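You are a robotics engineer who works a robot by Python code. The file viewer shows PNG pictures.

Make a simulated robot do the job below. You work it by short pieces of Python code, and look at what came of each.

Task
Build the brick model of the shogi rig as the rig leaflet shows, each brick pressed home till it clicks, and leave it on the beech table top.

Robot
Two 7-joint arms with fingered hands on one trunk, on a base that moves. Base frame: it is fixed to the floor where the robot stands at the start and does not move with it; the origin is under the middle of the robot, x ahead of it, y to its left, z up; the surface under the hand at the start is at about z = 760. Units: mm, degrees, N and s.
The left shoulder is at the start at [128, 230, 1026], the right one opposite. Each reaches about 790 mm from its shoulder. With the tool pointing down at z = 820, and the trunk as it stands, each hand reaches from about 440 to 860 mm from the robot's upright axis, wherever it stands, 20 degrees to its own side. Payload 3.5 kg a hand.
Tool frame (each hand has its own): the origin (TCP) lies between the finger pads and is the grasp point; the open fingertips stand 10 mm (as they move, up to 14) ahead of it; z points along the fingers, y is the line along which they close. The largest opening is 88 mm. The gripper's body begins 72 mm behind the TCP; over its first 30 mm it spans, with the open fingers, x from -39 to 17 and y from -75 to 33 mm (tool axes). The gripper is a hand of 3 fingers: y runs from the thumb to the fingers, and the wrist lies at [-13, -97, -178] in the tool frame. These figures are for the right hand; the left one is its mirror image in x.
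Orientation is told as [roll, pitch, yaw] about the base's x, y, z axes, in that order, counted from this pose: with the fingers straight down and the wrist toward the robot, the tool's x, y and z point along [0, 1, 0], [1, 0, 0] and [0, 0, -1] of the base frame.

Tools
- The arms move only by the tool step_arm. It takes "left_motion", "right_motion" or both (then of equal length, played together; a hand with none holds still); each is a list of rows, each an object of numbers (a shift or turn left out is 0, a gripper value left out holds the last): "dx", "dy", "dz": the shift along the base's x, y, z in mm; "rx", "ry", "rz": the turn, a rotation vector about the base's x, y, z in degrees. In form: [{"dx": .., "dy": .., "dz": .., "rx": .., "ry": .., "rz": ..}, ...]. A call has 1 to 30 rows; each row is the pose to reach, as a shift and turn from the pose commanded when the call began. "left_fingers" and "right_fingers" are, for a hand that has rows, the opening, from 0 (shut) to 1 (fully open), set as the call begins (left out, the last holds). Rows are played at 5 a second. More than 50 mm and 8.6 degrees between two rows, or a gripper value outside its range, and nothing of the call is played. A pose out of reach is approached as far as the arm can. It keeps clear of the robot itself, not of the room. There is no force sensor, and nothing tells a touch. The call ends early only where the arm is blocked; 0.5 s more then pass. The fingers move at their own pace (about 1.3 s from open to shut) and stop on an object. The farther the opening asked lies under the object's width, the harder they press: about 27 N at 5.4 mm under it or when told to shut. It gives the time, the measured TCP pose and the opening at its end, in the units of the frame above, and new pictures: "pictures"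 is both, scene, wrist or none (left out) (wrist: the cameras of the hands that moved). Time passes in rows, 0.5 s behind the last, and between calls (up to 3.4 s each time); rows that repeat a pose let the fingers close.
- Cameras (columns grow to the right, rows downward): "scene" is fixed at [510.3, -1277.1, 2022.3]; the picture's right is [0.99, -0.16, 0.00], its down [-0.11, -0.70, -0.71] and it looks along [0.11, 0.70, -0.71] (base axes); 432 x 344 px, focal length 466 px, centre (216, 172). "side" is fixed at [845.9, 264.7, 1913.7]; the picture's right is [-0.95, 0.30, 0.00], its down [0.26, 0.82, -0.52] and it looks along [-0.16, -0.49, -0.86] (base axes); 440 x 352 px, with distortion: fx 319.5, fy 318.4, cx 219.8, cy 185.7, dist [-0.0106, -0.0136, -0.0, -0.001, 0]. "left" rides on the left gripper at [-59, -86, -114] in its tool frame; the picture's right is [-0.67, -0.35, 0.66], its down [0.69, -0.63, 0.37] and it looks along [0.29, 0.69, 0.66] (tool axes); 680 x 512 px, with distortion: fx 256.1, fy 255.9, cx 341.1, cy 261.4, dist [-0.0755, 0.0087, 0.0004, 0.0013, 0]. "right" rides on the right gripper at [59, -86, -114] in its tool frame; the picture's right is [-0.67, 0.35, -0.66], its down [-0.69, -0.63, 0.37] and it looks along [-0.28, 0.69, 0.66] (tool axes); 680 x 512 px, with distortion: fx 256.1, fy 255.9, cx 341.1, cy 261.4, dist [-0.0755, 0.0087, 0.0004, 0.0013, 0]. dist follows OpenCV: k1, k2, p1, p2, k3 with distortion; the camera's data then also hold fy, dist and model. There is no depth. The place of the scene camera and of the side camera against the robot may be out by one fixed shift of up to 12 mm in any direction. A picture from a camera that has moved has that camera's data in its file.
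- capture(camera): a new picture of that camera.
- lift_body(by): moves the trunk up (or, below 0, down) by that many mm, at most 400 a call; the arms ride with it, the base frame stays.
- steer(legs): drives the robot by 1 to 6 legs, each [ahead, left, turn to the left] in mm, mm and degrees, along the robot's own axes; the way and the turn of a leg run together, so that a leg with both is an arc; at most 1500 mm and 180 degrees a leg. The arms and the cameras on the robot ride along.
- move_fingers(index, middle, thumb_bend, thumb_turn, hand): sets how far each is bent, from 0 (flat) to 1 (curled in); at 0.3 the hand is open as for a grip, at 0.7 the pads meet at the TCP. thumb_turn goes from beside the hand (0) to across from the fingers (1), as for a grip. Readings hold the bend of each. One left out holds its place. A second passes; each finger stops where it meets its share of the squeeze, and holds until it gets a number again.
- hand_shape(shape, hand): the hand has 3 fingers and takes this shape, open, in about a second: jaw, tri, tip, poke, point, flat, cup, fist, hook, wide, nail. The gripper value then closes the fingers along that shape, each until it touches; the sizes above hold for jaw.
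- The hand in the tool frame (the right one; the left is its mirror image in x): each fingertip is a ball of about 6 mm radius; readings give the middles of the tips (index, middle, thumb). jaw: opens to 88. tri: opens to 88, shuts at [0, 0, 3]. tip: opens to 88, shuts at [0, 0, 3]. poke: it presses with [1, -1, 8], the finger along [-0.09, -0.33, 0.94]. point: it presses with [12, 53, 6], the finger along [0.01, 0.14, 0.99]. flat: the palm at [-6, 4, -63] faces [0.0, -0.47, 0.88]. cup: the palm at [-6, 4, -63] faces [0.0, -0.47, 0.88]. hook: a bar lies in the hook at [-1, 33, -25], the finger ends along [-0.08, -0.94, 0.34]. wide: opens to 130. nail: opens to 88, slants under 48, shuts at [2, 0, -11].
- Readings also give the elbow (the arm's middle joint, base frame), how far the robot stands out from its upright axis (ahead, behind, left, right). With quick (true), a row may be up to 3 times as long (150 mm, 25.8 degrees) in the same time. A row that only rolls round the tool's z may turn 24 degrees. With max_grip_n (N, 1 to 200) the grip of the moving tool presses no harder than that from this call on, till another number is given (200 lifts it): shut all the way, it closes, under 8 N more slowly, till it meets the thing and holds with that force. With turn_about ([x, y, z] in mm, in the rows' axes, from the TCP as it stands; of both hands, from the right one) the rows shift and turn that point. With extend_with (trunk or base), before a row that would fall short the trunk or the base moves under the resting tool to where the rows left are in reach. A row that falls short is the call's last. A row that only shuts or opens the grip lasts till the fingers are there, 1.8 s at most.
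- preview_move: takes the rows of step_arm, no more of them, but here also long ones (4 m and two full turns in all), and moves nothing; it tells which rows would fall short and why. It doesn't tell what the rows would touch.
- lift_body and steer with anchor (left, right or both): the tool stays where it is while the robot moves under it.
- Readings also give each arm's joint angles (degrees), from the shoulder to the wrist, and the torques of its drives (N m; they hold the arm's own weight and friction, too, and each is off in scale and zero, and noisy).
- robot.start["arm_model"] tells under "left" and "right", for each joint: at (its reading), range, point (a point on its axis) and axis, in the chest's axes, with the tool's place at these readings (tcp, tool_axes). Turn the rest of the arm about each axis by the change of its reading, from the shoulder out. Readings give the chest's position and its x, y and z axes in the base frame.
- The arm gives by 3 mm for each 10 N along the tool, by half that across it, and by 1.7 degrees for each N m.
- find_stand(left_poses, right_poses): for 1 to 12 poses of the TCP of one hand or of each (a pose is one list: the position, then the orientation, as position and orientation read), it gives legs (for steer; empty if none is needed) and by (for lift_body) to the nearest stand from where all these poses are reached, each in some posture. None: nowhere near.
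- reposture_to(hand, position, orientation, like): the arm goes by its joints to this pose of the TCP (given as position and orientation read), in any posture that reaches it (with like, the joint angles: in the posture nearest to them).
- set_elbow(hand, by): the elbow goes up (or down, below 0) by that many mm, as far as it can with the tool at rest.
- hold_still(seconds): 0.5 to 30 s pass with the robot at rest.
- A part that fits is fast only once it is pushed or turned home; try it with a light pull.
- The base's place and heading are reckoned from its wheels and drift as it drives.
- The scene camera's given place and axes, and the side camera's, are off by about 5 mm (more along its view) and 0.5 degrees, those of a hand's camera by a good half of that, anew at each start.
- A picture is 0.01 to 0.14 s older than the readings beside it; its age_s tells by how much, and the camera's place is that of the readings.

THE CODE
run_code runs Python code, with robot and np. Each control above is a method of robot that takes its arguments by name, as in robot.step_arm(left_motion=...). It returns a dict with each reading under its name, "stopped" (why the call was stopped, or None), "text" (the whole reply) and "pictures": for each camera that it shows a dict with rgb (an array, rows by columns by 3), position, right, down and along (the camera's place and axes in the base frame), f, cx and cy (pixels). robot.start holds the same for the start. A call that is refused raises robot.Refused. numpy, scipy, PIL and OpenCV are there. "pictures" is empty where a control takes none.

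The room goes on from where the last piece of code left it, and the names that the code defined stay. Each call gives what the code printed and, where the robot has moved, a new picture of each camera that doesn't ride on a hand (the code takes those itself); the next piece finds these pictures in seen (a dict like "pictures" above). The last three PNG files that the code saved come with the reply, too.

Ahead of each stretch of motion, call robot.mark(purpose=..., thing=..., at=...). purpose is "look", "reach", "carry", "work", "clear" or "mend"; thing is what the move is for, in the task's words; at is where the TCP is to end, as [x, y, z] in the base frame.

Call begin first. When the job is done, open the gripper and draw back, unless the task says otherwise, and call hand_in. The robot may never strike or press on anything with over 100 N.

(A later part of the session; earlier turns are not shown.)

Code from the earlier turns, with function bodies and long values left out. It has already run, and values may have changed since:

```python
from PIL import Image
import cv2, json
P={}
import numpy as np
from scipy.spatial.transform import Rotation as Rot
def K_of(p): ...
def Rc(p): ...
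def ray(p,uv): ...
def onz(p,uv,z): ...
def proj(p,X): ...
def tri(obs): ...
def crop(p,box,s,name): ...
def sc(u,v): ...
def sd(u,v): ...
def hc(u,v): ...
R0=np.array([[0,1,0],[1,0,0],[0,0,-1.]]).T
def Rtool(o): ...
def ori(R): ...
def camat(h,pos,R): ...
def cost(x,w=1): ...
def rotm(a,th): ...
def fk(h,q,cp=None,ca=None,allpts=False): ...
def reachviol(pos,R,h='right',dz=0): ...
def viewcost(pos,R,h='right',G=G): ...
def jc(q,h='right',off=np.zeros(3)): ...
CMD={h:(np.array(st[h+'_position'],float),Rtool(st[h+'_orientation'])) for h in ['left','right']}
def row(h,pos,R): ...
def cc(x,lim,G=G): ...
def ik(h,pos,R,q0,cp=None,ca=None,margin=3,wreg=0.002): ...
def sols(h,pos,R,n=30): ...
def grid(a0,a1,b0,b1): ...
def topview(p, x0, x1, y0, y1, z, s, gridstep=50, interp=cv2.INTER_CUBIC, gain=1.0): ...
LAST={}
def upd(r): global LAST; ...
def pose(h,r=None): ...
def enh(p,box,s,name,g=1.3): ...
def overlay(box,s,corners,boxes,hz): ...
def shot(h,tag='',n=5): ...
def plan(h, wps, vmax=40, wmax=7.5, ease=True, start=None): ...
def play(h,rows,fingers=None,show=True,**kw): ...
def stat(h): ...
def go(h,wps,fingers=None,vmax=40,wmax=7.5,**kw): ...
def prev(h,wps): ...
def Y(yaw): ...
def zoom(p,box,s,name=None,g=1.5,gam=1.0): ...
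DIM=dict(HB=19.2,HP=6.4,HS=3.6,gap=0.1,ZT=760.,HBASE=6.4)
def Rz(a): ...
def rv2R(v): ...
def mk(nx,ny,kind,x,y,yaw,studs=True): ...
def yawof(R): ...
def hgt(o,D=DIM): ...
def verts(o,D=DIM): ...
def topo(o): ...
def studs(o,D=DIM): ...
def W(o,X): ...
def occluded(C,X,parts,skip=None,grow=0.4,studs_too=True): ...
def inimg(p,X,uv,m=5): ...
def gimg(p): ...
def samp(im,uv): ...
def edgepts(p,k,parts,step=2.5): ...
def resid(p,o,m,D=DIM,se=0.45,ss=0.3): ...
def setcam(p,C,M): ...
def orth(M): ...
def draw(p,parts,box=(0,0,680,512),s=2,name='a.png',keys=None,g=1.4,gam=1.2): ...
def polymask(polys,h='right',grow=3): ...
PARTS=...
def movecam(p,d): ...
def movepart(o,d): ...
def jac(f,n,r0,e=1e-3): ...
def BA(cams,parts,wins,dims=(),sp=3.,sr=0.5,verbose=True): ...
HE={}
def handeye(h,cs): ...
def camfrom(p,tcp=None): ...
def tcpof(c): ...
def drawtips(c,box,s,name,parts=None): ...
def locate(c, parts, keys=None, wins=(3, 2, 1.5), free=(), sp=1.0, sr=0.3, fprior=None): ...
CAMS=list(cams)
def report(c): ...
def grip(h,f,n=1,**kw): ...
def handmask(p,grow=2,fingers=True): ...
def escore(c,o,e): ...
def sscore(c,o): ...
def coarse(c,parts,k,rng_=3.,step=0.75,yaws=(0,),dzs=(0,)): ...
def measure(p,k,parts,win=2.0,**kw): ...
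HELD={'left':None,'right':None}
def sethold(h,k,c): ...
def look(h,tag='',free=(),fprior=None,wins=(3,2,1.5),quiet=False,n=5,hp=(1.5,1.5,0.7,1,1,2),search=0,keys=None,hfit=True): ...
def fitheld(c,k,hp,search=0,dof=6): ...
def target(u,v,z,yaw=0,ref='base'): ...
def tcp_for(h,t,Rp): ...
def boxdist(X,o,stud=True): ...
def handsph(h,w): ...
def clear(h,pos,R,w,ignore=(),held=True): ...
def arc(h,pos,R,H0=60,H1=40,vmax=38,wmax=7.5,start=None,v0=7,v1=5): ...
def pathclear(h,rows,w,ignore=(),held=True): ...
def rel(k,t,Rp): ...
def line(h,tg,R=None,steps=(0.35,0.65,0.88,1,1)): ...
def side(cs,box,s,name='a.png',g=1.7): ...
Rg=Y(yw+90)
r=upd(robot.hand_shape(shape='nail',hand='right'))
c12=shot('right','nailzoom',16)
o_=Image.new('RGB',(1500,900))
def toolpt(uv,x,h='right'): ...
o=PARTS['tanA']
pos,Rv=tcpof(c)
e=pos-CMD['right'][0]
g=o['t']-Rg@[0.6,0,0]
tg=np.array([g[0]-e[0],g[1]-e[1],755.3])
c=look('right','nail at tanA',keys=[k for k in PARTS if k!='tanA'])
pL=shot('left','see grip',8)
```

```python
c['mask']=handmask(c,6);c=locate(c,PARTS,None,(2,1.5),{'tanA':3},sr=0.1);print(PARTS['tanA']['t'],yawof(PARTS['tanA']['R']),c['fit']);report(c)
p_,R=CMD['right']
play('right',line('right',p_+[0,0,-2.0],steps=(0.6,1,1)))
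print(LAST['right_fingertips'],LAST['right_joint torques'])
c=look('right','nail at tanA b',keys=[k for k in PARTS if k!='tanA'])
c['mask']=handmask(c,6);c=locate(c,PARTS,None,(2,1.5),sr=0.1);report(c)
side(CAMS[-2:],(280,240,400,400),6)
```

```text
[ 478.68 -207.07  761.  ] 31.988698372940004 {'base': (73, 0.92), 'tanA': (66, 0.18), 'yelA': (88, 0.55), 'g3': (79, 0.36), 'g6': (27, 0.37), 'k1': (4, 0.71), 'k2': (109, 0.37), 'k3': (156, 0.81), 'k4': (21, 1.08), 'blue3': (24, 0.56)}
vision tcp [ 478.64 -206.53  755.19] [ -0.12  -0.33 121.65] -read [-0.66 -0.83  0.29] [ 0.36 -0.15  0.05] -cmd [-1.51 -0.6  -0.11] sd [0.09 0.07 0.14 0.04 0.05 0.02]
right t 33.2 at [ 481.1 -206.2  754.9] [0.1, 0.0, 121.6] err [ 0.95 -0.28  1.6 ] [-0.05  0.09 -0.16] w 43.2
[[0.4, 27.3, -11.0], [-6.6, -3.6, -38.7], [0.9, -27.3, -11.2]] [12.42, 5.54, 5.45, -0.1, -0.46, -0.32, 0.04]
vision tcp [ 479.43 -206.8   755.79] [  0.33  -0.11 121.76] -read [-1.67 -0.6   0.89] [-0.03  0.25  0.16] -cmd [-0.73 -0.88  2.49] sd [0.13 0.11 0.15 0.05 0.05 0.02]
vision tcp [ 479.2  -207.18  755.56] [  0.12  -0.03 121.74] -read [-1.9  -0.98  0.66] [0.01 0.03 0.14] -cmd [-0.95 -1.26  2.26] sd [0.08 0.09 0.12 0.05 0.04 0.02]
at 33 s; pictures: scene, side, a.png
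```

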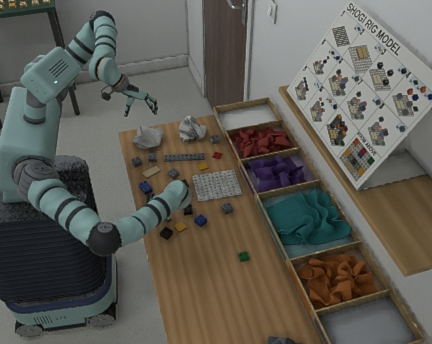

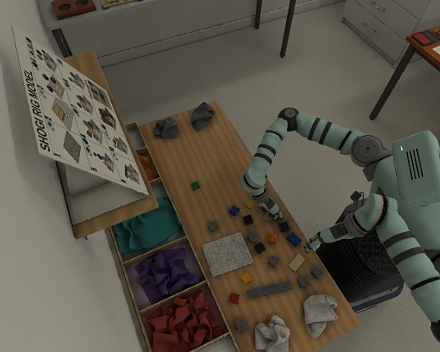

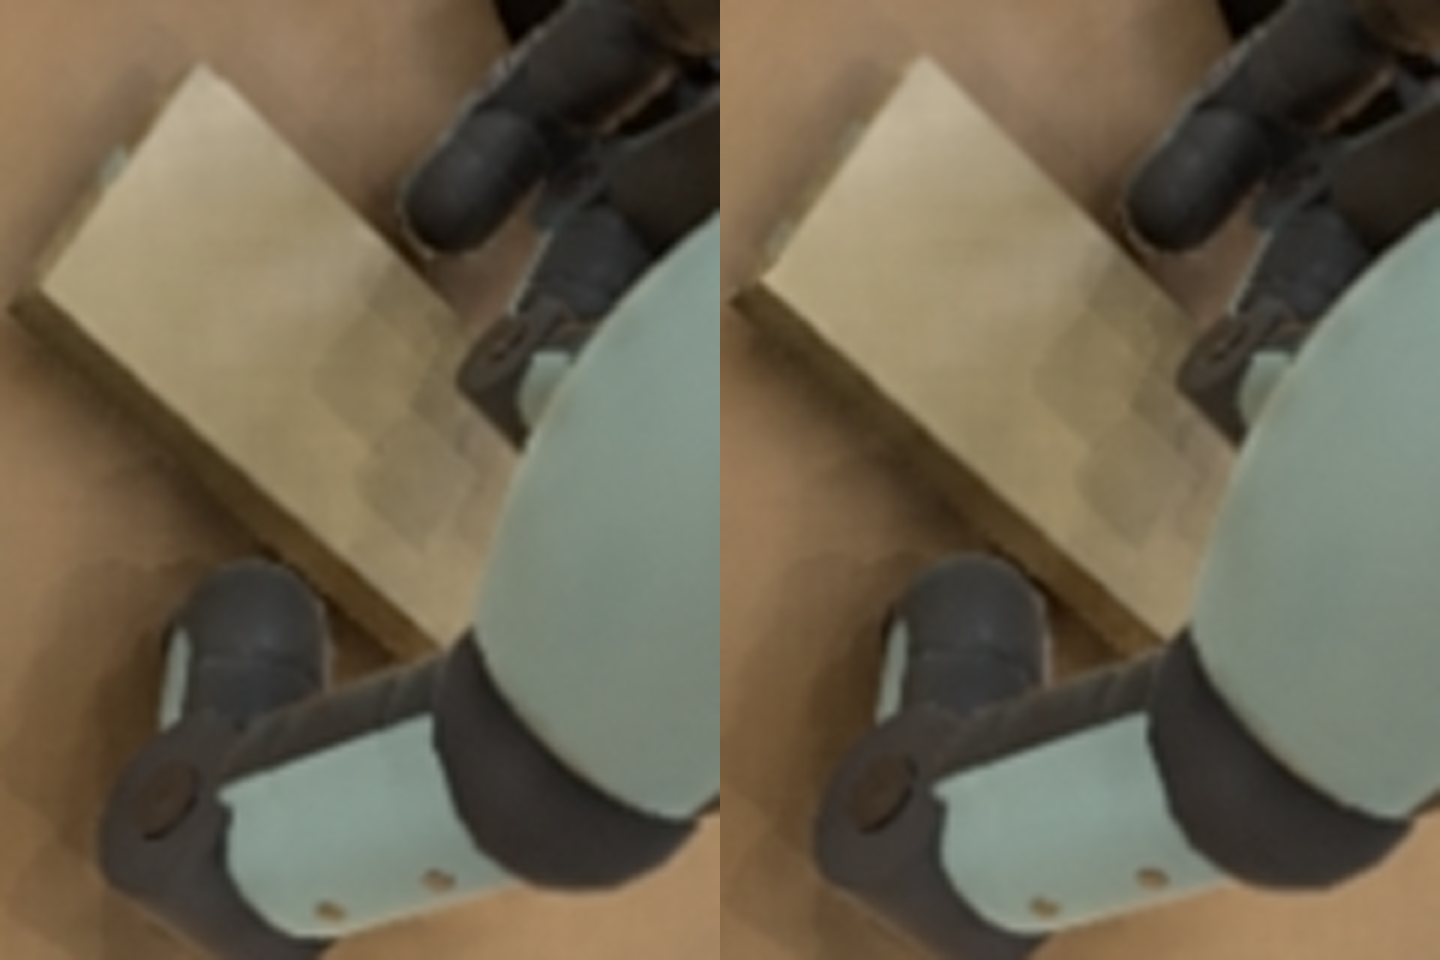

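```python
p_,R=CMD['right']
play('right',[(p_+[0,0,0.5],R)]*5,fingers=0,max_grip_n=5)
print(LAST['right_fingertips'],LAST['right_joint torques'])
c=look('right','nail closed',keys=[k for k in PARTS if k!='tanA'])
side(CAMS[-2:],(280,240,400,400),6)
```

```text
right t 34.7 at [ 479.5 -205.7  754.5] [0.2, -0.1, 121.6] err [-0.65  0.22  0.7 ] [-0.02  0.22 -0.16] w 28.3
[[1.4, 19.2, -11.1], [-7.0, -2.7, -42.8], [0.9, -20.5, -11.6]] [13.52, 6.24, 6.19, 0.49, -0.2, -0.19, 0.04]
vision tcp [ 479.63 -206.78  754.55] [  0.18  -0.24 121.71] -read [ 0.13 -1.08  0.05] [0.13 0.06 0.11] -cmd [-0.52 -0.86  0.75] sd [0.12 0.1  0.23 0.06 0.06 0.02]
at 35 s; pictures: scene, side, a.png
```

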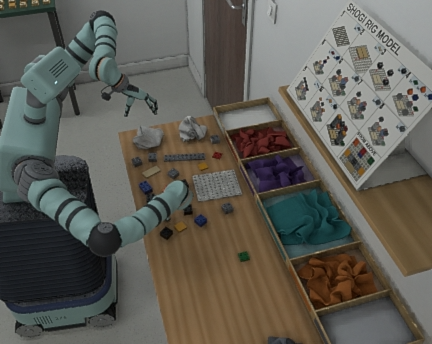

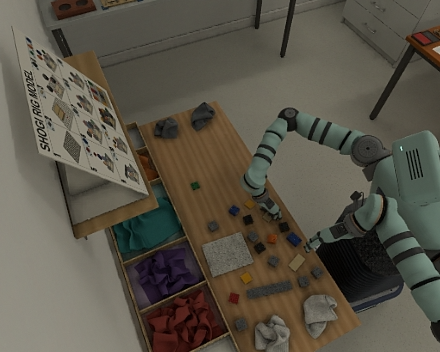

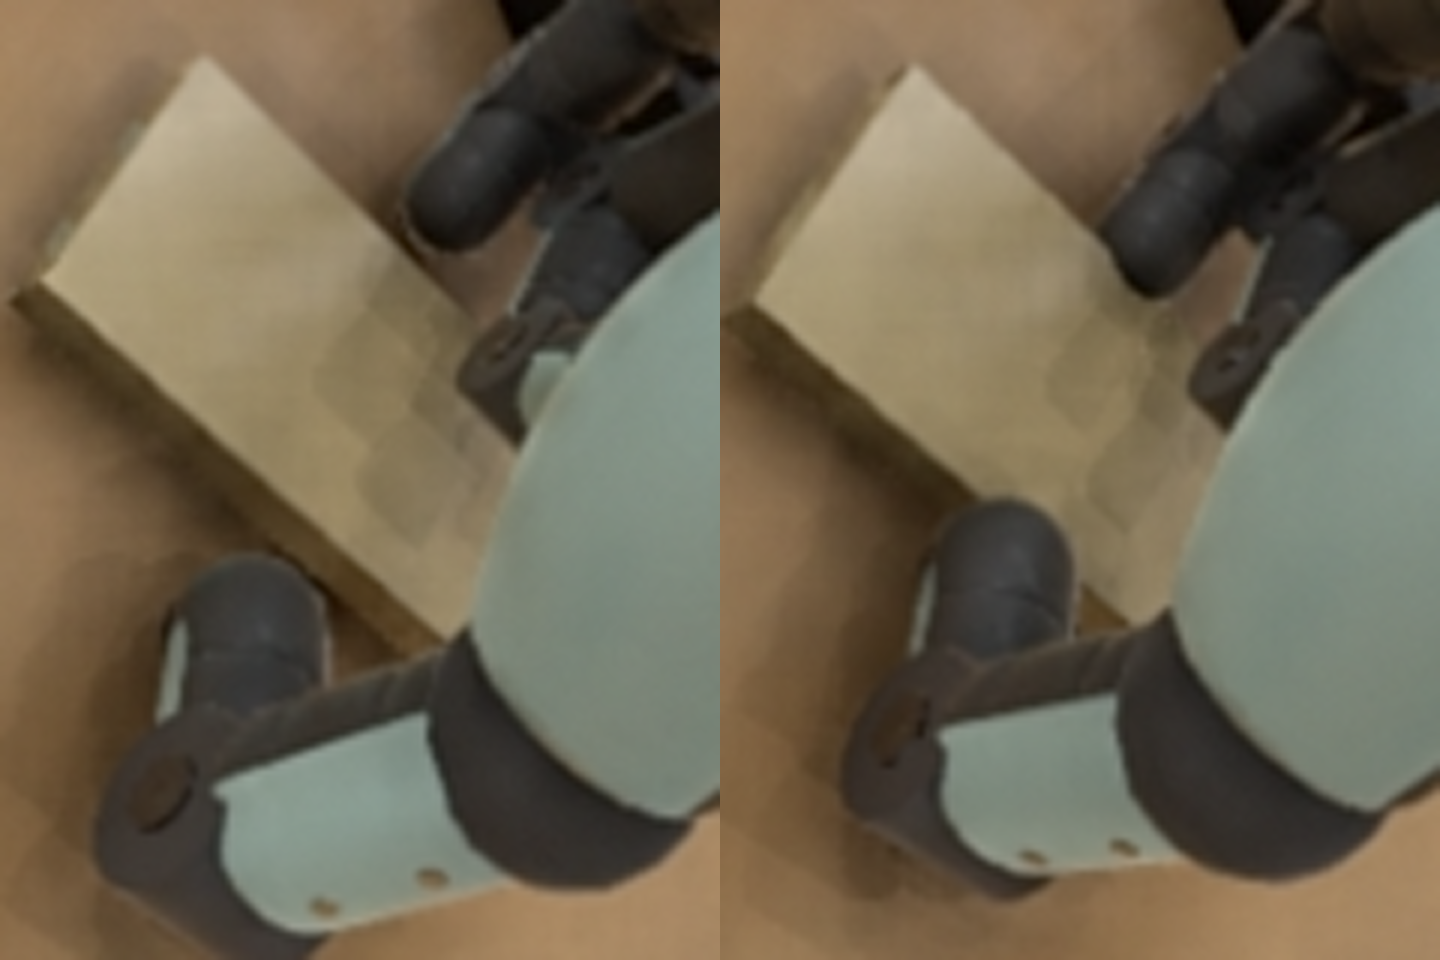

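```python
def nailmask(p,grow=2,fingers=True):
    h=p['hand'];t,M=HE[h];c=setcam(p,t,M);m=np.zeros((512,680),np.uint8)
    fl=lambda q:(np.c_[682-np.array(q,float)[:,0],np.array(q,float)[:,1]] if h=='left' else np.array(q,float))
    cv2.fillPoly(m,[fl([(408,222),(420,213),(440,217),(480,230),(555,280),(615,250),(690,230),(690,520),(532,520),(505,425),(443,335),(400,330),(410,270)]).round().astype(np.int32)],1)
    def ball(X,r):
        v=X-t;v=v/np.linalg.norm(v);a=np.cross(v,[0,0,1.]);a/=np.linalg.norm(a);b=np.cross(v,a)
        th=np.linspace(0,6.283,16);return proj(c,X+r*(np.cos(th)[:,None]*a+np.sin(th)[:,None]*b))
    def hull(*a): cv2.fillPoly(m,[cv2.convexHull(np.vstack(a).round().astype(np.int32))],1)
    T=p['tips'];k=np.clip((T[2][1]+27.3)/7,-0.5,2)
    j=fl(np.array([(297,378),(302,364),(312,358),(330,356),(320,404),(300,391)])+k*np.array([3,-7]))
    hull(ball(T[2],6),fl(np.array([(306,366),(333,354)])+k*np.array([3,-7])))
    hull(j,fl([(353,348),(362,380),(352,388)]))
    hull(fl([(353,349),(359,340),(362,322),(372,302),(395,278),(425,264),(443,335),(396,376),(380,389),(360,380)]))
    hull(fl([(356,303),(366,290),(376,272),(410,250),(420,268),(368,316)]))
    hull(ball(T[0]+([0,0,0] if fingers else [0,2,-2]),5.5 if fingers else 4.5),fl([(362,246),(385,226),(410,218),(412,246),(372,265)]))
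    return cv2.dilate(m,np.ones((2*grow+1,2*grow+1),np.uint8))>0
_handmask=handmask
def handmask(p,grow=2,fingers=True):
    T=p['tips']
    return nailmask(p,grow,fingers) if (T[1][2]<-25 and T[0][2]<-4) else _handmask(p,grow,fingers)
c['mask']=handmask(c);c['hmask']=handmask(c,fingers=False)
PARTS['tanA'].update(on='hand')
fitheld(c,'tanA',(2,2,3),2.4,3);sethold('right','tanA',c)
p_,R=CMD['right']
robot.mark(purpose='carry',thing='tan tile',at=[695.,-149.,765.])
play('right',[(p_+[0,0,z],R) for z in (5,12,18)])
print(LAST['right_fingertips'],LAST['right_bend'],LAST['right_joint torques'])
c=look('right','lift tanA 3',search=1.2,hp=(1.5,1.5,1,8,3,3))
side(CAMS[-2:],(270,230,400,380),5)
q=dict(c);q['mask']=c['hmask'];drawtips(q,(240,220,420,400),5,'b.png');
```

```text
held fit {'tanA': (74, 0.19)} {'tanA': array([0.13, 0.12, 0.36])}
in hand tanA [ 0.58 -1.43 -6.46] rot [ -0.25  -0.17 -88.48]
right t 35.7 at [ 481.1 -205.1  770.6] [0.1, 0.0, 121.7] err [ 0.95  0.82 -1.2 ] [-0.05  0.09 -0.06] w 26.6
[[0.5, 19.5, -10.1], [-6.5, -1.7, -48.4], [1.7, -20.8, -12.0]] [0.69, 1.0, 0.5, 1.0] [15.95, 6.2, 8.56, 0.34, 0.42, 0.0, 0.11]
vision tcp [ 479.95 -205.62  770.07] [  0.02  -0.22 121.95] -read [-1.15 -0.52 -0.53] [0.23 0.05 0.25] -cmd [-0.21  0.3  -1.73] sd [0.17 0.15 0.31 0.08 0.06 0.03]
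 held fit {'tanA': (78, 0.34)} {'tanA': array([0.37, 0.66, 0.78, 1.55, 1.41, 1.2 ])}
in hand tanA [ 0.74 -2.13 -5.68] rot [  2.29  -4.84 -88.86]
at 36 s; pictures: scene, side, a.png, b.png
```

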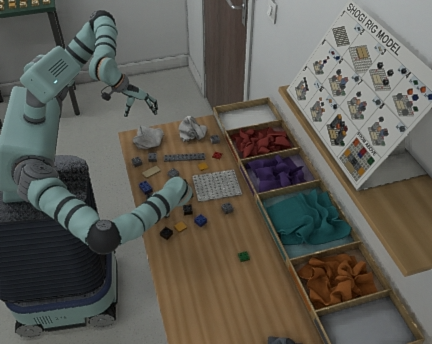

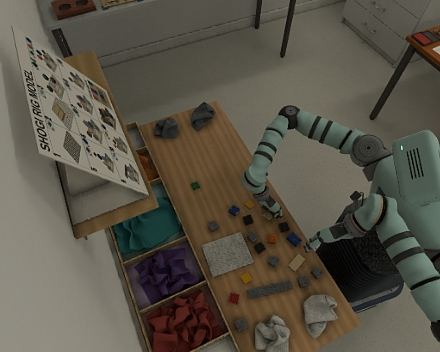

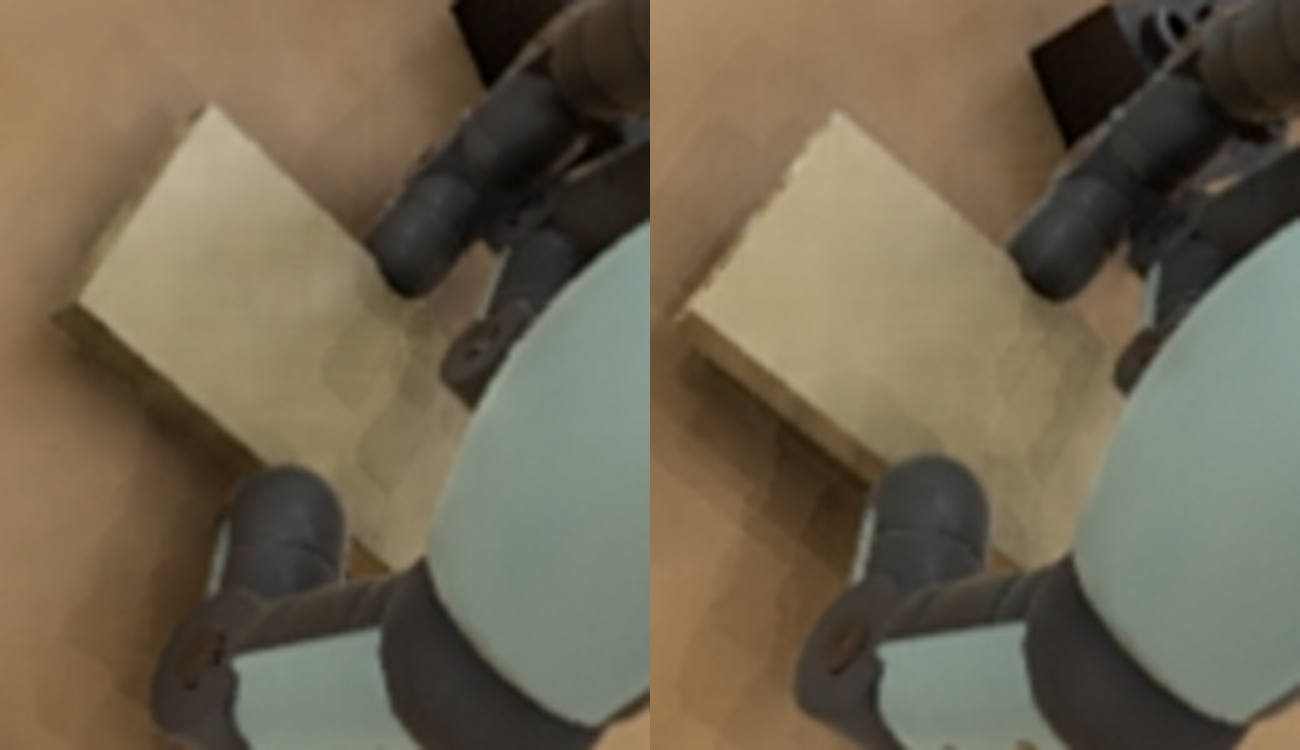

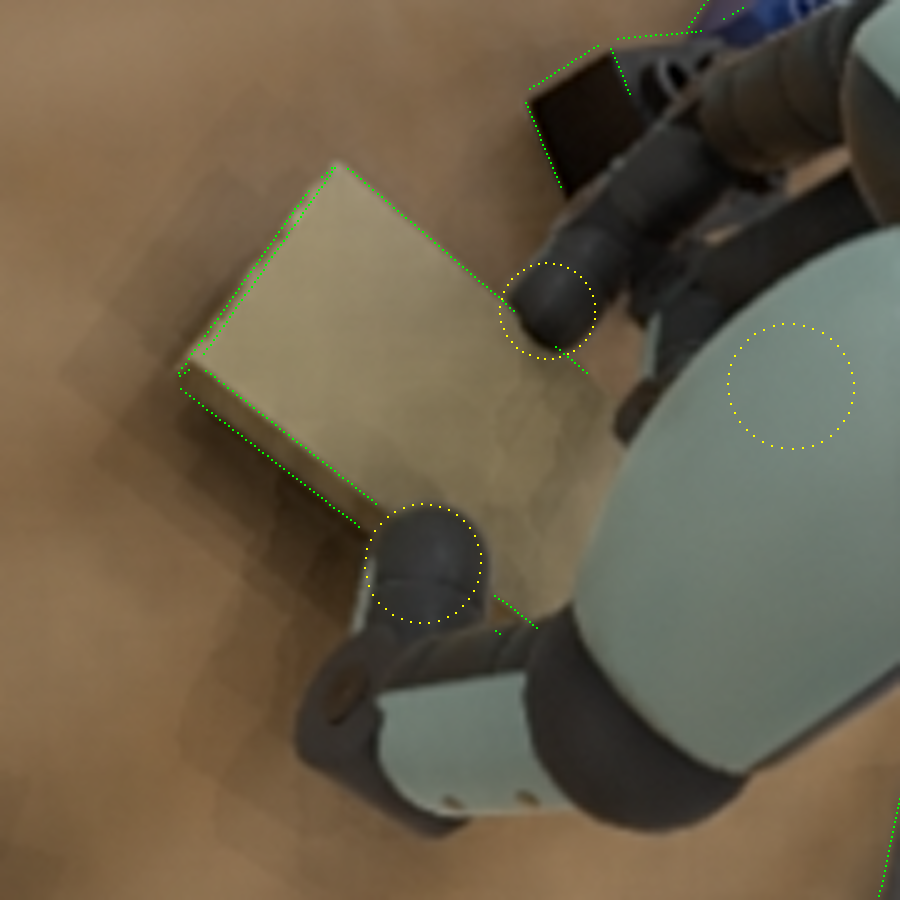

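```python
tt,Rp=target(0,-48,6.4)
k,ti,Ri=HELD['right'];yin=yawof(R0@Ri)
R=Y(yawof(Rp)-yin);pos=tt+[0,0,4.5+11]-R@ti
def handsph_nail(h,w):
    sg=1 if h=='right' else -1;y=w/2+5.5;S=[]
    def cap(a,b,ra,rb,n=5):
        for t in np.linspace(0,1,n): S.append(np.r_[np.array(a)*(1-t)+np.array(b)*t,ra*(1-t)+rb*t])
    a=(0,y,-11);b=(0,y+13,-19);c_=(0,y+22,-38);d=(4*sg,28,-68);cap(a,b,5.5,6.5);cap(b,c_,6.5,8);cap(c_,d,8,11)
    cap((-7*sg,2,-28),(-9*sg,25,-38),7,8)
    a=(0,-y,-11);b=(0,-y-18,-21);c_=(0,-45,-48);d=(-3*sg,-45,-85);cap(a,b,6,8.5);cap(b,c_,8.5,11);cap(c_,d,12,22)
    S.append([59*sg,-86,-114,25]);S.append([-6*sg,-5,-85,25])
    return np.array(S)
_handsph=handsph
def handsph(h,w): return handsph_nail(h,w) if LAST[h+'_shape']=='nail' else _handsph(h,w)
rows=arc('right',pos,R,55,55,vmax=30)
print(pos,ori(R),pathclear('right',rows,28))
play('right',rows)
print(LAST['right_fingertips'],LAST['right_bend'],LAST['right_joint torques'])
c=look('right','hover tanA',search=1.2,hp=(1.5,1.5,1.0,8,3,3))
print('rel',rel('tanA',tt,Rp),c['fit'])
q=dict(c);q['mask']=c['hmask'];drawtips(q,(200,160,440,440),4.5,'a.png');
pL=shot('left','see grip',8);zoom(pL,(400,110,530,230),9,'b.png',1.3,1.1);
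```

```text
[ 696.18 -147.51  777.22] [ 0.    0.   91.94] [(21.1, 'k4'), (29.1, 'k4'), (27.9, 'k2'), (32.1, 'k2'), (33.6, 'k2'), (33.5, 'k2'), (32.7, 'k2'), (33.5, 'g3'), (34.4, 'base'), (24.2, 'base'), (13.5, 'base'), (7.7, 'base')]
right t 39.2 at [ 696.2 -147.7  776. ] [0.2, -0.1, 92.0] err [ 0.02 -0.19 -1.22] [0.09 0.2  0.06] w 26.5
[[2.4, 18.5, -10.7], [-6.5, -1.7, -48.4], [0.8, -21.1, -10.6]] [0.7, 1.0, 0.5, 1.0] [24.2, 5.1, 5.55, 1.38, 0.45, 0.03, 0.01]
vision tcp [ 695.37 -147.27  776.21] [ 0.19 -0.25 92.03] -read [-0.83  0.43  0.21] [ 0.15 -0.    0.03] -cmd [-0.81  0.24 -1.01] sd [0.07 0.05 0.07 0.02 0.02 0.01]
 held fit {'tanA': (95, 0.42)} {'tanA': array([0.36, 0.67, 0.83, 1.04, 1.69, 1.04])}
in hand tanA [ 0.23 -2.79 -5.44] rot [  2.73  -9.69 -86.72]
rel (array([-0.28, -0.41, 14.24]), array([ 3.16, -9.45,  2.43])) {'base': (271, 0.57), 'tanB': (75, 0.33), 'yelB': (52, 0.45), 'red': (27, 0.64), 'beam': (142, 0.3), 'g1': (31, 0.47), 'g2': (139, 0.77), 'g3': (113, 0.57), 'g4': (75, 0.34), 'g5': (41, 0.35), 'k1': (84, 0.47), 'k2': (143, 0.33), 'k4': (18, 0.43), 'blue2': (89, 0.9), 'orange': (140, 0.5)}
at 39 s; pictures: scene, side, a.png, b.png
```

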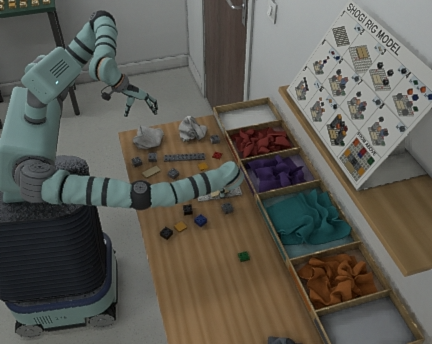

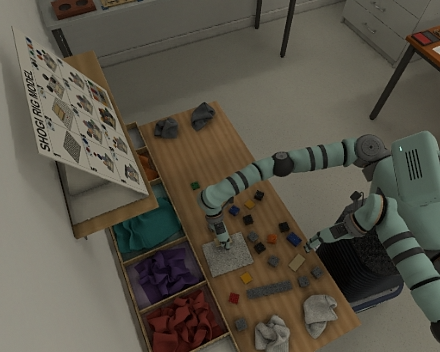

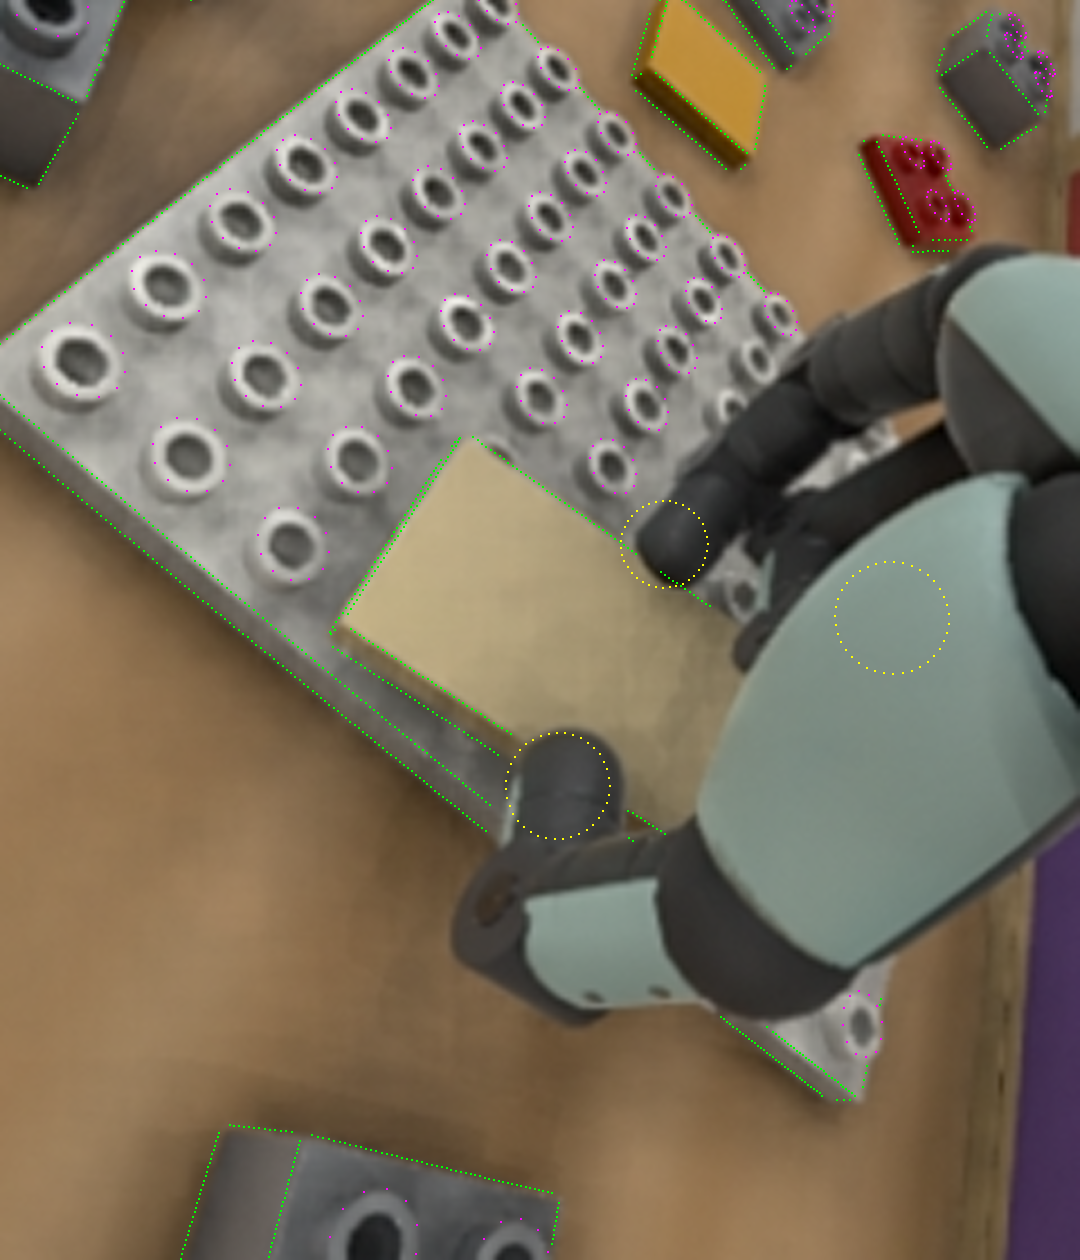

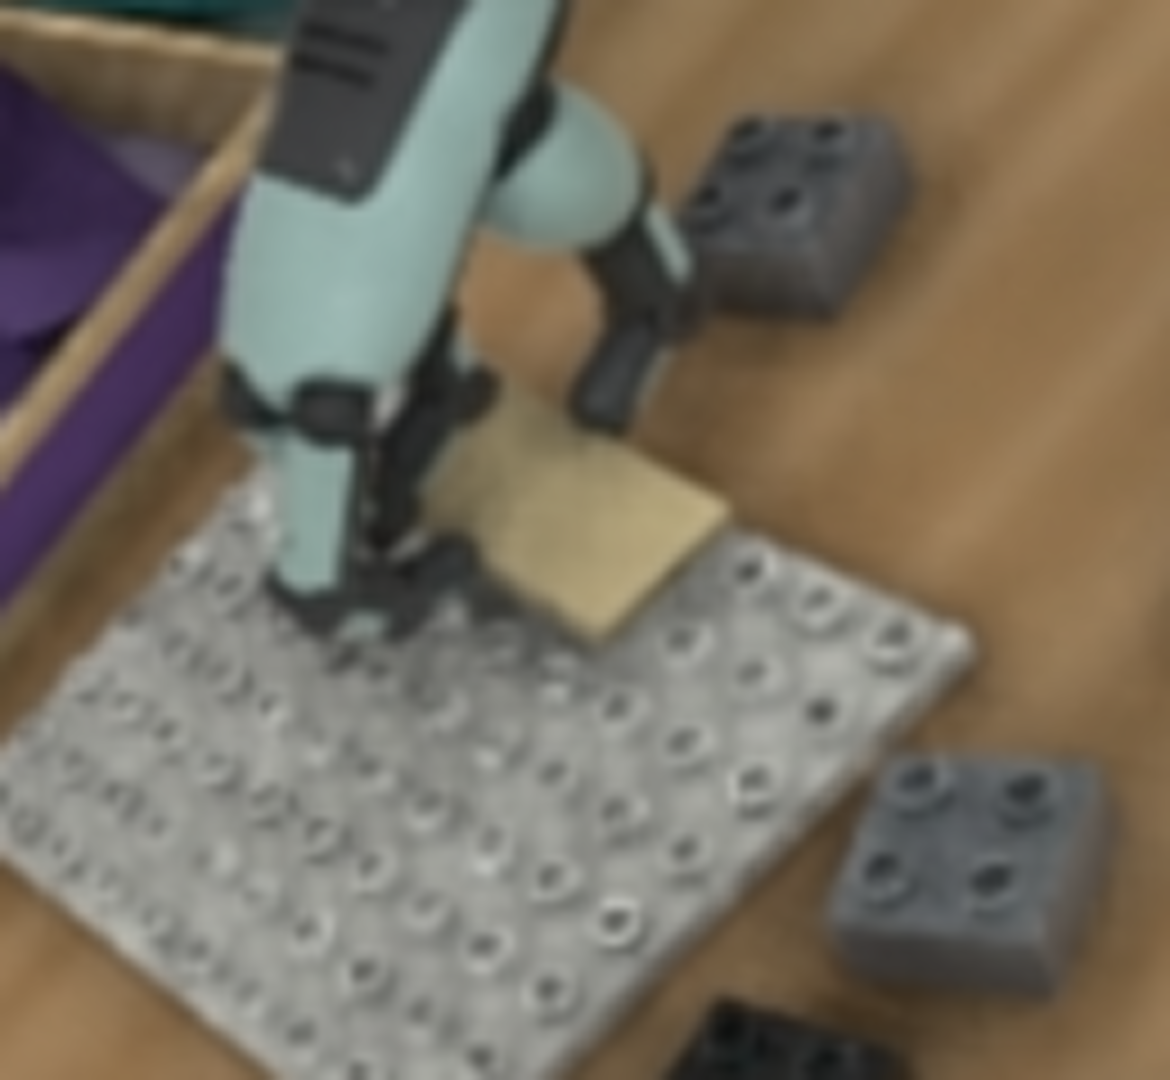

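```python
src6=r'''
def otherhand(p,h2,tcp2,w):
    m=np.zeros((512,680),np.uint8);pos,R=tcp2;S=handsph(h2,w);sg=1 if h2=='right' else -1
    ex=[[-13*sg*t,-20-77*t,-95-83*t,34+10*t] for t in np.linspace(0,1,5)]+[[(-13+72*t)*sg,-80,-150+36*t,10] for t in np.linspace(0,1,7)]+[[-6*sg,22,-65,20],[-6*sg,10,-80,26]]
    S=np.r_[S,np.array(ex)];X=pos+S[:,:3]@R.T
    el=np.array(LAST[h2+'_elbow']);wr=pos+R@[-13*sg,-97,-178];X=np.r_[X,[wr+(el-wr)*t for t in np.linspace(0,1,12)]];rad=np.r_[S[:,3],[50]*12]
    th=np.linspace(0,6.283,14)
    for x,r in zip(X,rad):
        v=x-p['position'];d=np.linalg.norm(v)
        if v@p['along']<0.42*d: continue
        v=v/d;a=np.cross(v,[0.1,0.2,1.]);a/=np.linalg.norm(a);b=np.cross(v,a);Q=x+(r+1)*(np.cos(th)[:,None]*a+np.sin(th)[:,None]*b)
        cc=(Q-p['position'])@Rc(p).T
        if (np.hypot(cc[:,0],cc[:,1])>2.4*cc[:,2]).any(): continue
        cv2.fillPoly(m,[cv2.convexHull(proj(p,Q).round().astype(np.int32))],1)
    return m>0
def fitmulti(cs,k,dof=6,prior=(2,2,2,8,8,4),wins=(2.5,2,1.5,1.2),verbose=True):
    o0=dict(PARTS[k]);s=np.array(prior,float)
    for win in wins:
        ms=[measure(c,k,PARTS,win) for c in cs]
        for it in range(3):
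            o=PARTS[k];rv=Rot.from_matrix(o['R']@o0['R'].T).as_rotvec(degrees=True);dt=o['t']-o0['t']
            r0=np.r_[dt,rv] if dof==6 else np.r_[dt[:2],rv[2]];H=np.diag(1/s**2);b=r0/s**2;st_=[]
            for c,m in zip(cs,ms):
                r=resid(c,o,m)
                if len(r)==0: continue
                J=jac(lambda d:resid(c,movepart(o,d),m),dof,r);w=0.3/(1+(r/(win*0.7))**2);H+=J.T@(J*w[:,None]);b+=J.T@(w*r);st_.append((len(r),round(float(np.median(np.abs(r))),2)))
            PARTS[k]=movepart(o,-np.linalg.solve(H,b))
    if verbose: print(' multi',k,st_,'sd',np.sqrt(np.diag(np.linalg.inv(H))))
'''
open('vis.py','a').write(src6);exec(src6)
# lens check: per-camera f, cx, cy, k1 as extra unknowns
def BA2(cams,parts,wins,dims=(),sp=1.,sr=0.2,lens=True):
    keys=list(parts);nc=len(cams);nl=8;N=6*nc+3*len(keys)+len(dims)+nl;L=np.zeros(8)
    def ml(c,d):
        q=dict(c);q['f']=c['f']+d[0];q['fy']=c['fy']+d[0];q['cx']=c['cx']+d[1];q['cy']=c['cy']+d[2];q['dist']=c['dist']+[d[3]*1e-2,0,0,0,0];return q
    for win in wins:
        ms=[[measure(c,k,parts,win) for k in keys if k not in c.get('skip',())] for c in cams]
        for it in range(3):
            H=np.eye(N)*1e-4;b=np.zeros(N);tot=[];H[N-8:,N-8:]+=np.eye(8)*(0.25 if lens else 1e8)
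            for ci,c in enumerate(cams):
                lo=N-8+(4 if c['hand']=='left' else 0)
                for m in ms[ci]:
                    o=parts[m['k']];r=resid(c,o,m)
                    if len(r)==0: continue
                    def fd(d):
                        D=dict(DIM)
                        for nme,x in zip(dims,d): D[nme]+=x
                        return resid(c,o,m,D)
                    J=np.c_[jac(lambda d:resid(movecam(c,d),o,m),6,r),jac(lambda d:resid(c,movepart(o,d),m),3,r),jac(fd,len(dims),r),jac(lambda d:resid(ml(c,d),o,m),4,r)]
                    w=1/(1+(r/(win*0.7))**2)*0.3
                    ki=keys.index(m['k']);ix=np.r_[6*ci+np.arange(6),6*nc+3*ki+np.arange(3),N-8-len(dims)+np.arange(len(dims)),lo+np.arange(4)].astype(int)
                    H[np.ix_(ix,ix)]+=J.T@(J*w[:,None]);b[ix]+=J.T@(w*r);tot.append(r)
                c0=c['prior'];r=np.r_[(c['position']-c0[0])/sp,Rot.from_matrix(Rc(c).T@c0[1]).as_rotvec(degrees=True)/sr]
                J=np.diag([1/sp]*3+[1/sr]*3);ix=6*ci+np.arange(6);H[np.ix_(ix,ix)]+=J.T@J;b[ix]+=J.T@r
            d=-np.linalg.solve(H,b);L+=d[-8:]
            for ci in range(nc): cams[ci]=ml(movecam(cams[ci],d[6*ci:6*ci+6]),d[-4:] if cams[ci]['hand']=='left' else d[-8:-4])
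            for ki,k in enumerate(keys): parts[k]=movepart(parts[k],d[6*nc+3*ki:6*nc+3*ki+3])
            for j,nme in enumerate(dims): DIM[nme]+=d[N-8-len(dims)+j]
        tot=np.concatenate(tot);print(win,len(tot),'med',np.median(np.abs(tot)).round(3),{k:round(float(v),2) for k,v in DIM.items()},'lens',L)
import copy
D0=dict(DIM);PP=copy.deepcopy(PARTS);PP.pop('tanA')
vs=[dict(v) for v in CAMS if v.get('tag') in (None,'in1','in2','start','over tanA','over tanA 2','nail over tanA','nail at tanA','hover tanA')]
for v in vs:
    if 'tips' in v: v['mask']=handmask(v,5)
m_=np.zeros((512,680),np.uint8);cv2.fillPoly(m_,[cv2.convexHull(proj(c,W(PARTS['tanA'],verts(PARTS['tanA']))).round().astype(np.int32))],1);vs[-1]['mask']=vs[-1]['mask']|(cv2.dilate(m_,np.ones((9,9),np.uint8))>0)
for v in vs:
    pos,R_=v['tcp'];t_,M_=HE[v['hand']];v['prior']=(pos+R_@t_,M_@R_.T)
v1=list(vs);P1=copy.deepcopy(PP);BA2(v1,P1,[1.5,1.5],dims=('HB','HP','HS','gap','HBASE'),lens=False,sp=2,sr=0.3);D1=dict(DIM)
DIM.update(D0)
v2=list(vs);P2=copy.deepcopy(PP);BA2(v2,P2,[1.5,1.5],dims=('HB','HP','HS','gap','HBASE'),lens=True,sp=2,sr=0.3);D2=dict(DIM)
DIM.update(D0)
for vv in (v1,v2):
  for v in vv: print(v.get('tag'),v['tcp'][1].T@(v['position']-v['tcp'][0]),Rot.from_matrix((Rc(v)@v['tcp'][1]).T@HE[v['hand']][1]).as_rotvec(degrees=True))
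```

```text
1.5 10325 med 0.302 {'HB': 18.89, 'HP': 6.21, 'HS': 4.42, 'gap': 0.24, 'ZT': 761.0, 'HBASE': 6.07} lens [ 0. -0.  0. -0.  0.  0.  0. -0.]
1.5 10691 med 0.292 {'HB': 18.85, 'HP': 6.19, 'HS': 4.41, 'gap': 0.25, 'ZT': 761.0, 'HBASE': 6.05} lens [ 0. -0.  0. -0.  0.  0.  0. -0.]
1.5 10325 med 0.295 {'HB': 18.88, 'HP': 6.2, 'HS': 4.43, 'gap': 0.23, 'ZT': 761.0, 'HBASE': 6.08} lens [ 0.27 -0.51  0.57 -0.01  1.   -0.65  0.58 -0.07]
1.5 10695 med 0.287 {'HB': 18.84, 'HP': 6.18, 'HS': 4.42, 'gap': 0.24, 'ZT': 761.0, 'HBASE': 6.05} lens [ 0.13 -0.57  0.47 -0.    1.18 -0.74  0.63 -0.06]
None [  59.32  -84.66 -117.85] [ 0.01 -0.06 -0.06]
in1 [  58.4   -85.03 -117.46] [-0.02 -0.09 -0.07]
in2 [  58.24  -85.8  -118.04] [-0.14  0.02  0.01]
start [ -54.86  -81.22 -111.52] [-0.03 -0.08  0.04]
over tanA [  57.75  -86.35 -118.62] [0.01 0.01 0.04]
hover tanA [  59.59  -86.68 -116.81] [-0.2  -0.    0.09]
over tanA 2 [  58.86  -86.61 -117.5 ] [-0.1   0.05 -0.01]
nail over tanA [  59.18  -85.8  -116.87] [ 0.02  0.16 -0.08]
nail at tanA [  59.52  -86.21 -116.53] [-0.32 -0.48 -0.02]
hover tanA [  59.63  -85.53 -117.64] [-0.14  0.02 -0.01]
None [  59.37  -84.75 -117.61] [ 0.12 -0.05 -0.05]
in1 [  58.44  -84.64 -117.36] [ 0.13 -0.09 -0.07]
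in2 [  58.22  -85.86 -118.1 ] [-0.01  0.04  0.03]
start [ -54.29  -82.36 -112.8 ] [-0.06 -0.05 -0.01]
over tanA [  57.72  -86.45 -118.68] [0.13 0.03 0.05]
hover tanA [  59.58  -86.38 -116.67] [-0.08  0.02  0.08]
over tanA 2 [  58.84  -86.74 -117.56] [0.01 0.07 0.01]
nail over tanA [  59.2   -86.05 -116.72] [ 0.13  0.16 -0.03]
nail at tanA [  59.5   -86.47 -116.54] [-0.19 -0.45  0.02]
hover tanA [  59.17  -85.62 -117.59] [-0.01  0.09 -0.04]
at 39 s; pictures: none, as the robot has not moved
```

```python
def verts(o,D=DIM):
    a=o['nx']*8-D['gap'];b=o['ny']*8-D['gap'];h=hgt(o,D);z=D['zb']
    if o['kind']=='S': prof=[(-a,z),(a,z),(a,D.get('lip',3.4)),(0,h),(-a,h)]
    else: prof=[(-a,z),(a,z),(a,h),(-a,h)]
    return np.array([(x,-b,z) for x,z in prof]+[(x,b,z) for x,z in prof])
DIM.update(zb=0.3,gap=0.24,HS=4.42,lip=4.5)
BA2(v1,P1,[1.5,1.5],dims=('lip',),lens=False,sp=2,sr=0.3)
for k in P1: PARTS[k]=P1[k]
handeye('right',[v for v in v1 if v['hand']=='right']);handeye('left',[v for v in v1 if v['hand']=='left'])
def look2(h,other_w=30,n=6):
    h2='left' if h=='right' else 'right'
    p=shot(h2,'second',n);q=camfrom(p);cr=[x for x in CAMS if x['hand']==h][-1]
    q['mask']=handmask(q)|otherhand(q,h,tcpof(cr),other_w)
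    q=locate(q,PARTS,[a for a in PARTS if PARTS[a].get('on')!='hand'],(2.5,1.5));return q
c=look('right','hover tanA b',hp=(1.5,1.5,1.0,8,3,3))
cl=look2('right')
tt,Rp=target(0,-48,6.4)
fitmulti([c,cl],'tanA');sethold('right','tanA',c);print('rel',rel('tanA',tt,Rp))
q=dict(c);q['mask']=c['hmask'];drawtips(q,(250,230,400,380),6,'a.png');draw(cl,PARTS,(400,110,530,230),9,'b.png');
```

```text
1.5 10822 med 0.291 {'HB': 19.2, 'HP': 6.4, 'HS': 4.42, 'gap': 0.24, 'ZT': 761.0, 'HBASE': 6.4, 'zb': 0.3, 'lip': 6.61} lens [ 0. -0. -0. -0.  0.  0.  0. -0.]
1.5 10879 med 0.285 {'HB': 19.2, 'HP': 6.4, 'HS': 4.42, 'gap': 0.24, 'ZT': 761.0, 'HBASE': 6.4, 'zb': 0.3, 'lip': 7.11} lens [ 0. -0. -0. -0.  0.  0.  0. -0.]
right [  59.13  -85.89 -118.  ] [0.73 0.63 0.67]
left [ -54.67  -81.42 -112.02] [0. 0. 0.]
vision tcp [ 695.88 -147.29  776.12] [ 0.29 -0.08 92.03] -read [-0.32  0.41  0.12] [-0.03  0.09  0.03] -cmd [-0.3   0.23 -1.1 ] sd [0.06 0.04 0.06 0.02 0.02 0.01]
 held fit {'tanA': (95, 0.24)} {'tanA': array([0.31, 0.64, 0.8 , 1.02, 1.58, 0.95])}
in hand tanA [ 0.44 -2.13 -5.14] rot [  4.19 -12.05 -87.91]
 multi tanA [(98, 0.13), (24, 0.25)] sd [0.26 0.3  0.44 0.73 1.21 0.68]
in hand tanA [ 0.02 -0.83 -3.63] rot [  6.02 -13.42 -88.58]
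rel (array([ 0.55,  1.64, 12.36]), array([  6.12, -13.1 ,   1.05]))
at 39 s; pictures: a.png, b.png
```

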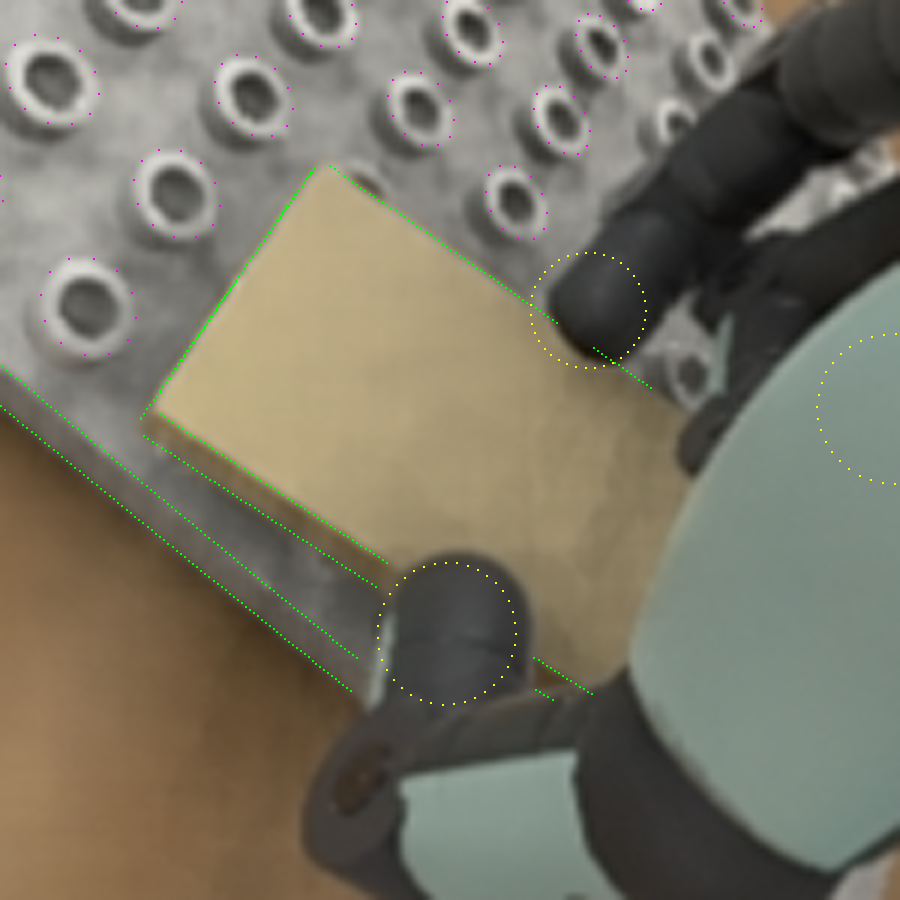

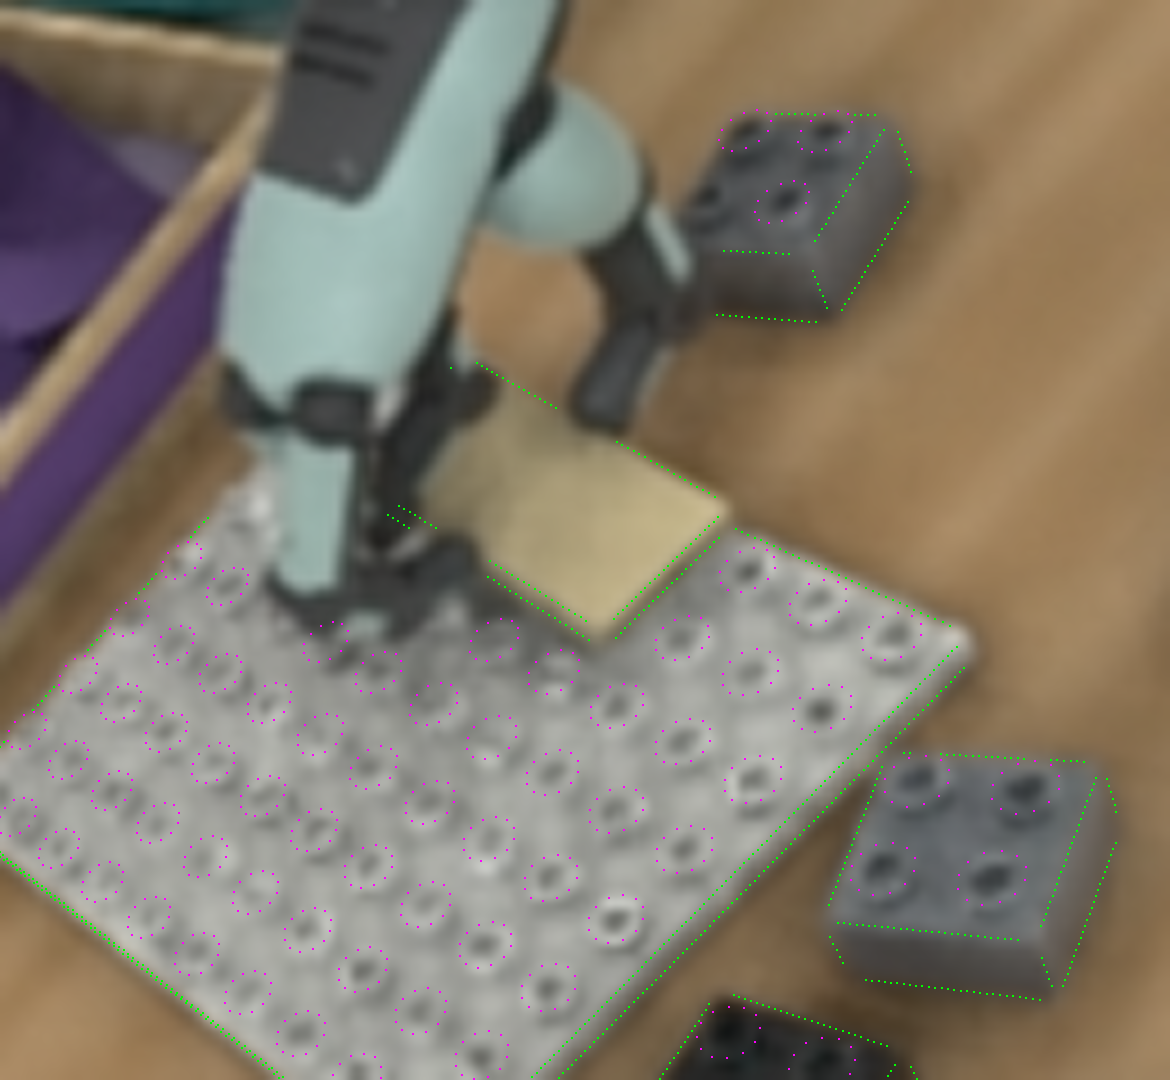

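```python
p_,R=CMD['right']
tg=p_+Rp@[0.9,-1.0,0];tg[2]=767.3
play('right',line('right',tg,steps=(0.35,0.65,0.88,1)))
print(LAST['right_fingertips'],LAST['right_joint torques'])
c=look('right','tanA on studs',hfit=False)
PARTS['tanA'].update(t=tt+[0,0,4.5],R=Rp.copy())
q=dict(c);q['mask']=c['hmask'];coarse(q,PARTS,'tanA',3,0.6,(-3,0,3))
cl=look2('right')
fitmulti([c,cl],'tanA',prior=(2,2,2,4,4,4));sethold('right','tanA',c);print('rel',rel('tanA',tt,Rp))
q=dict(c);q['mask']=c['hmask'];drawtips(q,(250,230,400,380),6,'a.png');draw(cl,PARTS,(400,110,530,230),9,'b.png');
```

```text
right t 40.4 at [ 696.3 -147.6  768.6] [0.2, 0.0, 92.0] err [-0.83  0.86  1.3 ] [-0.01  0.2   0.06] w 27.7
[[2.2, 18.9, -11.4], [-6.5, -1.7, -48.4], [0.9, -19.9, -11.8]] [20.03, 4.84, 3.63, 0.98, -0.2, -0.1, -0.06]
vision tcp [ 696.67 -147.89  768.39] [ 0.3  -0.05 92.08] -read [ 0.37 -0.29 -0.21] [0.04 0.1  0.08] -cmd [-0.46  0.58  1.09] sd [0.07 0.04 0.06 0.02 0.03 0.01]
 multi tanA [(90, 0.17), (21, 0.22)] sd [0.36 0.36 0.47 0.61 1.28 0.82]
in hand tanA [ 1.1 -0.3 -4. ] rot [  3.43  -0.2  -86.64]
rel (array([0.23, 1.55, 4.99]), array([3.49, 0.16, 2.35]))
at 40 s; pictures: scene, side, a.png, b.png
```

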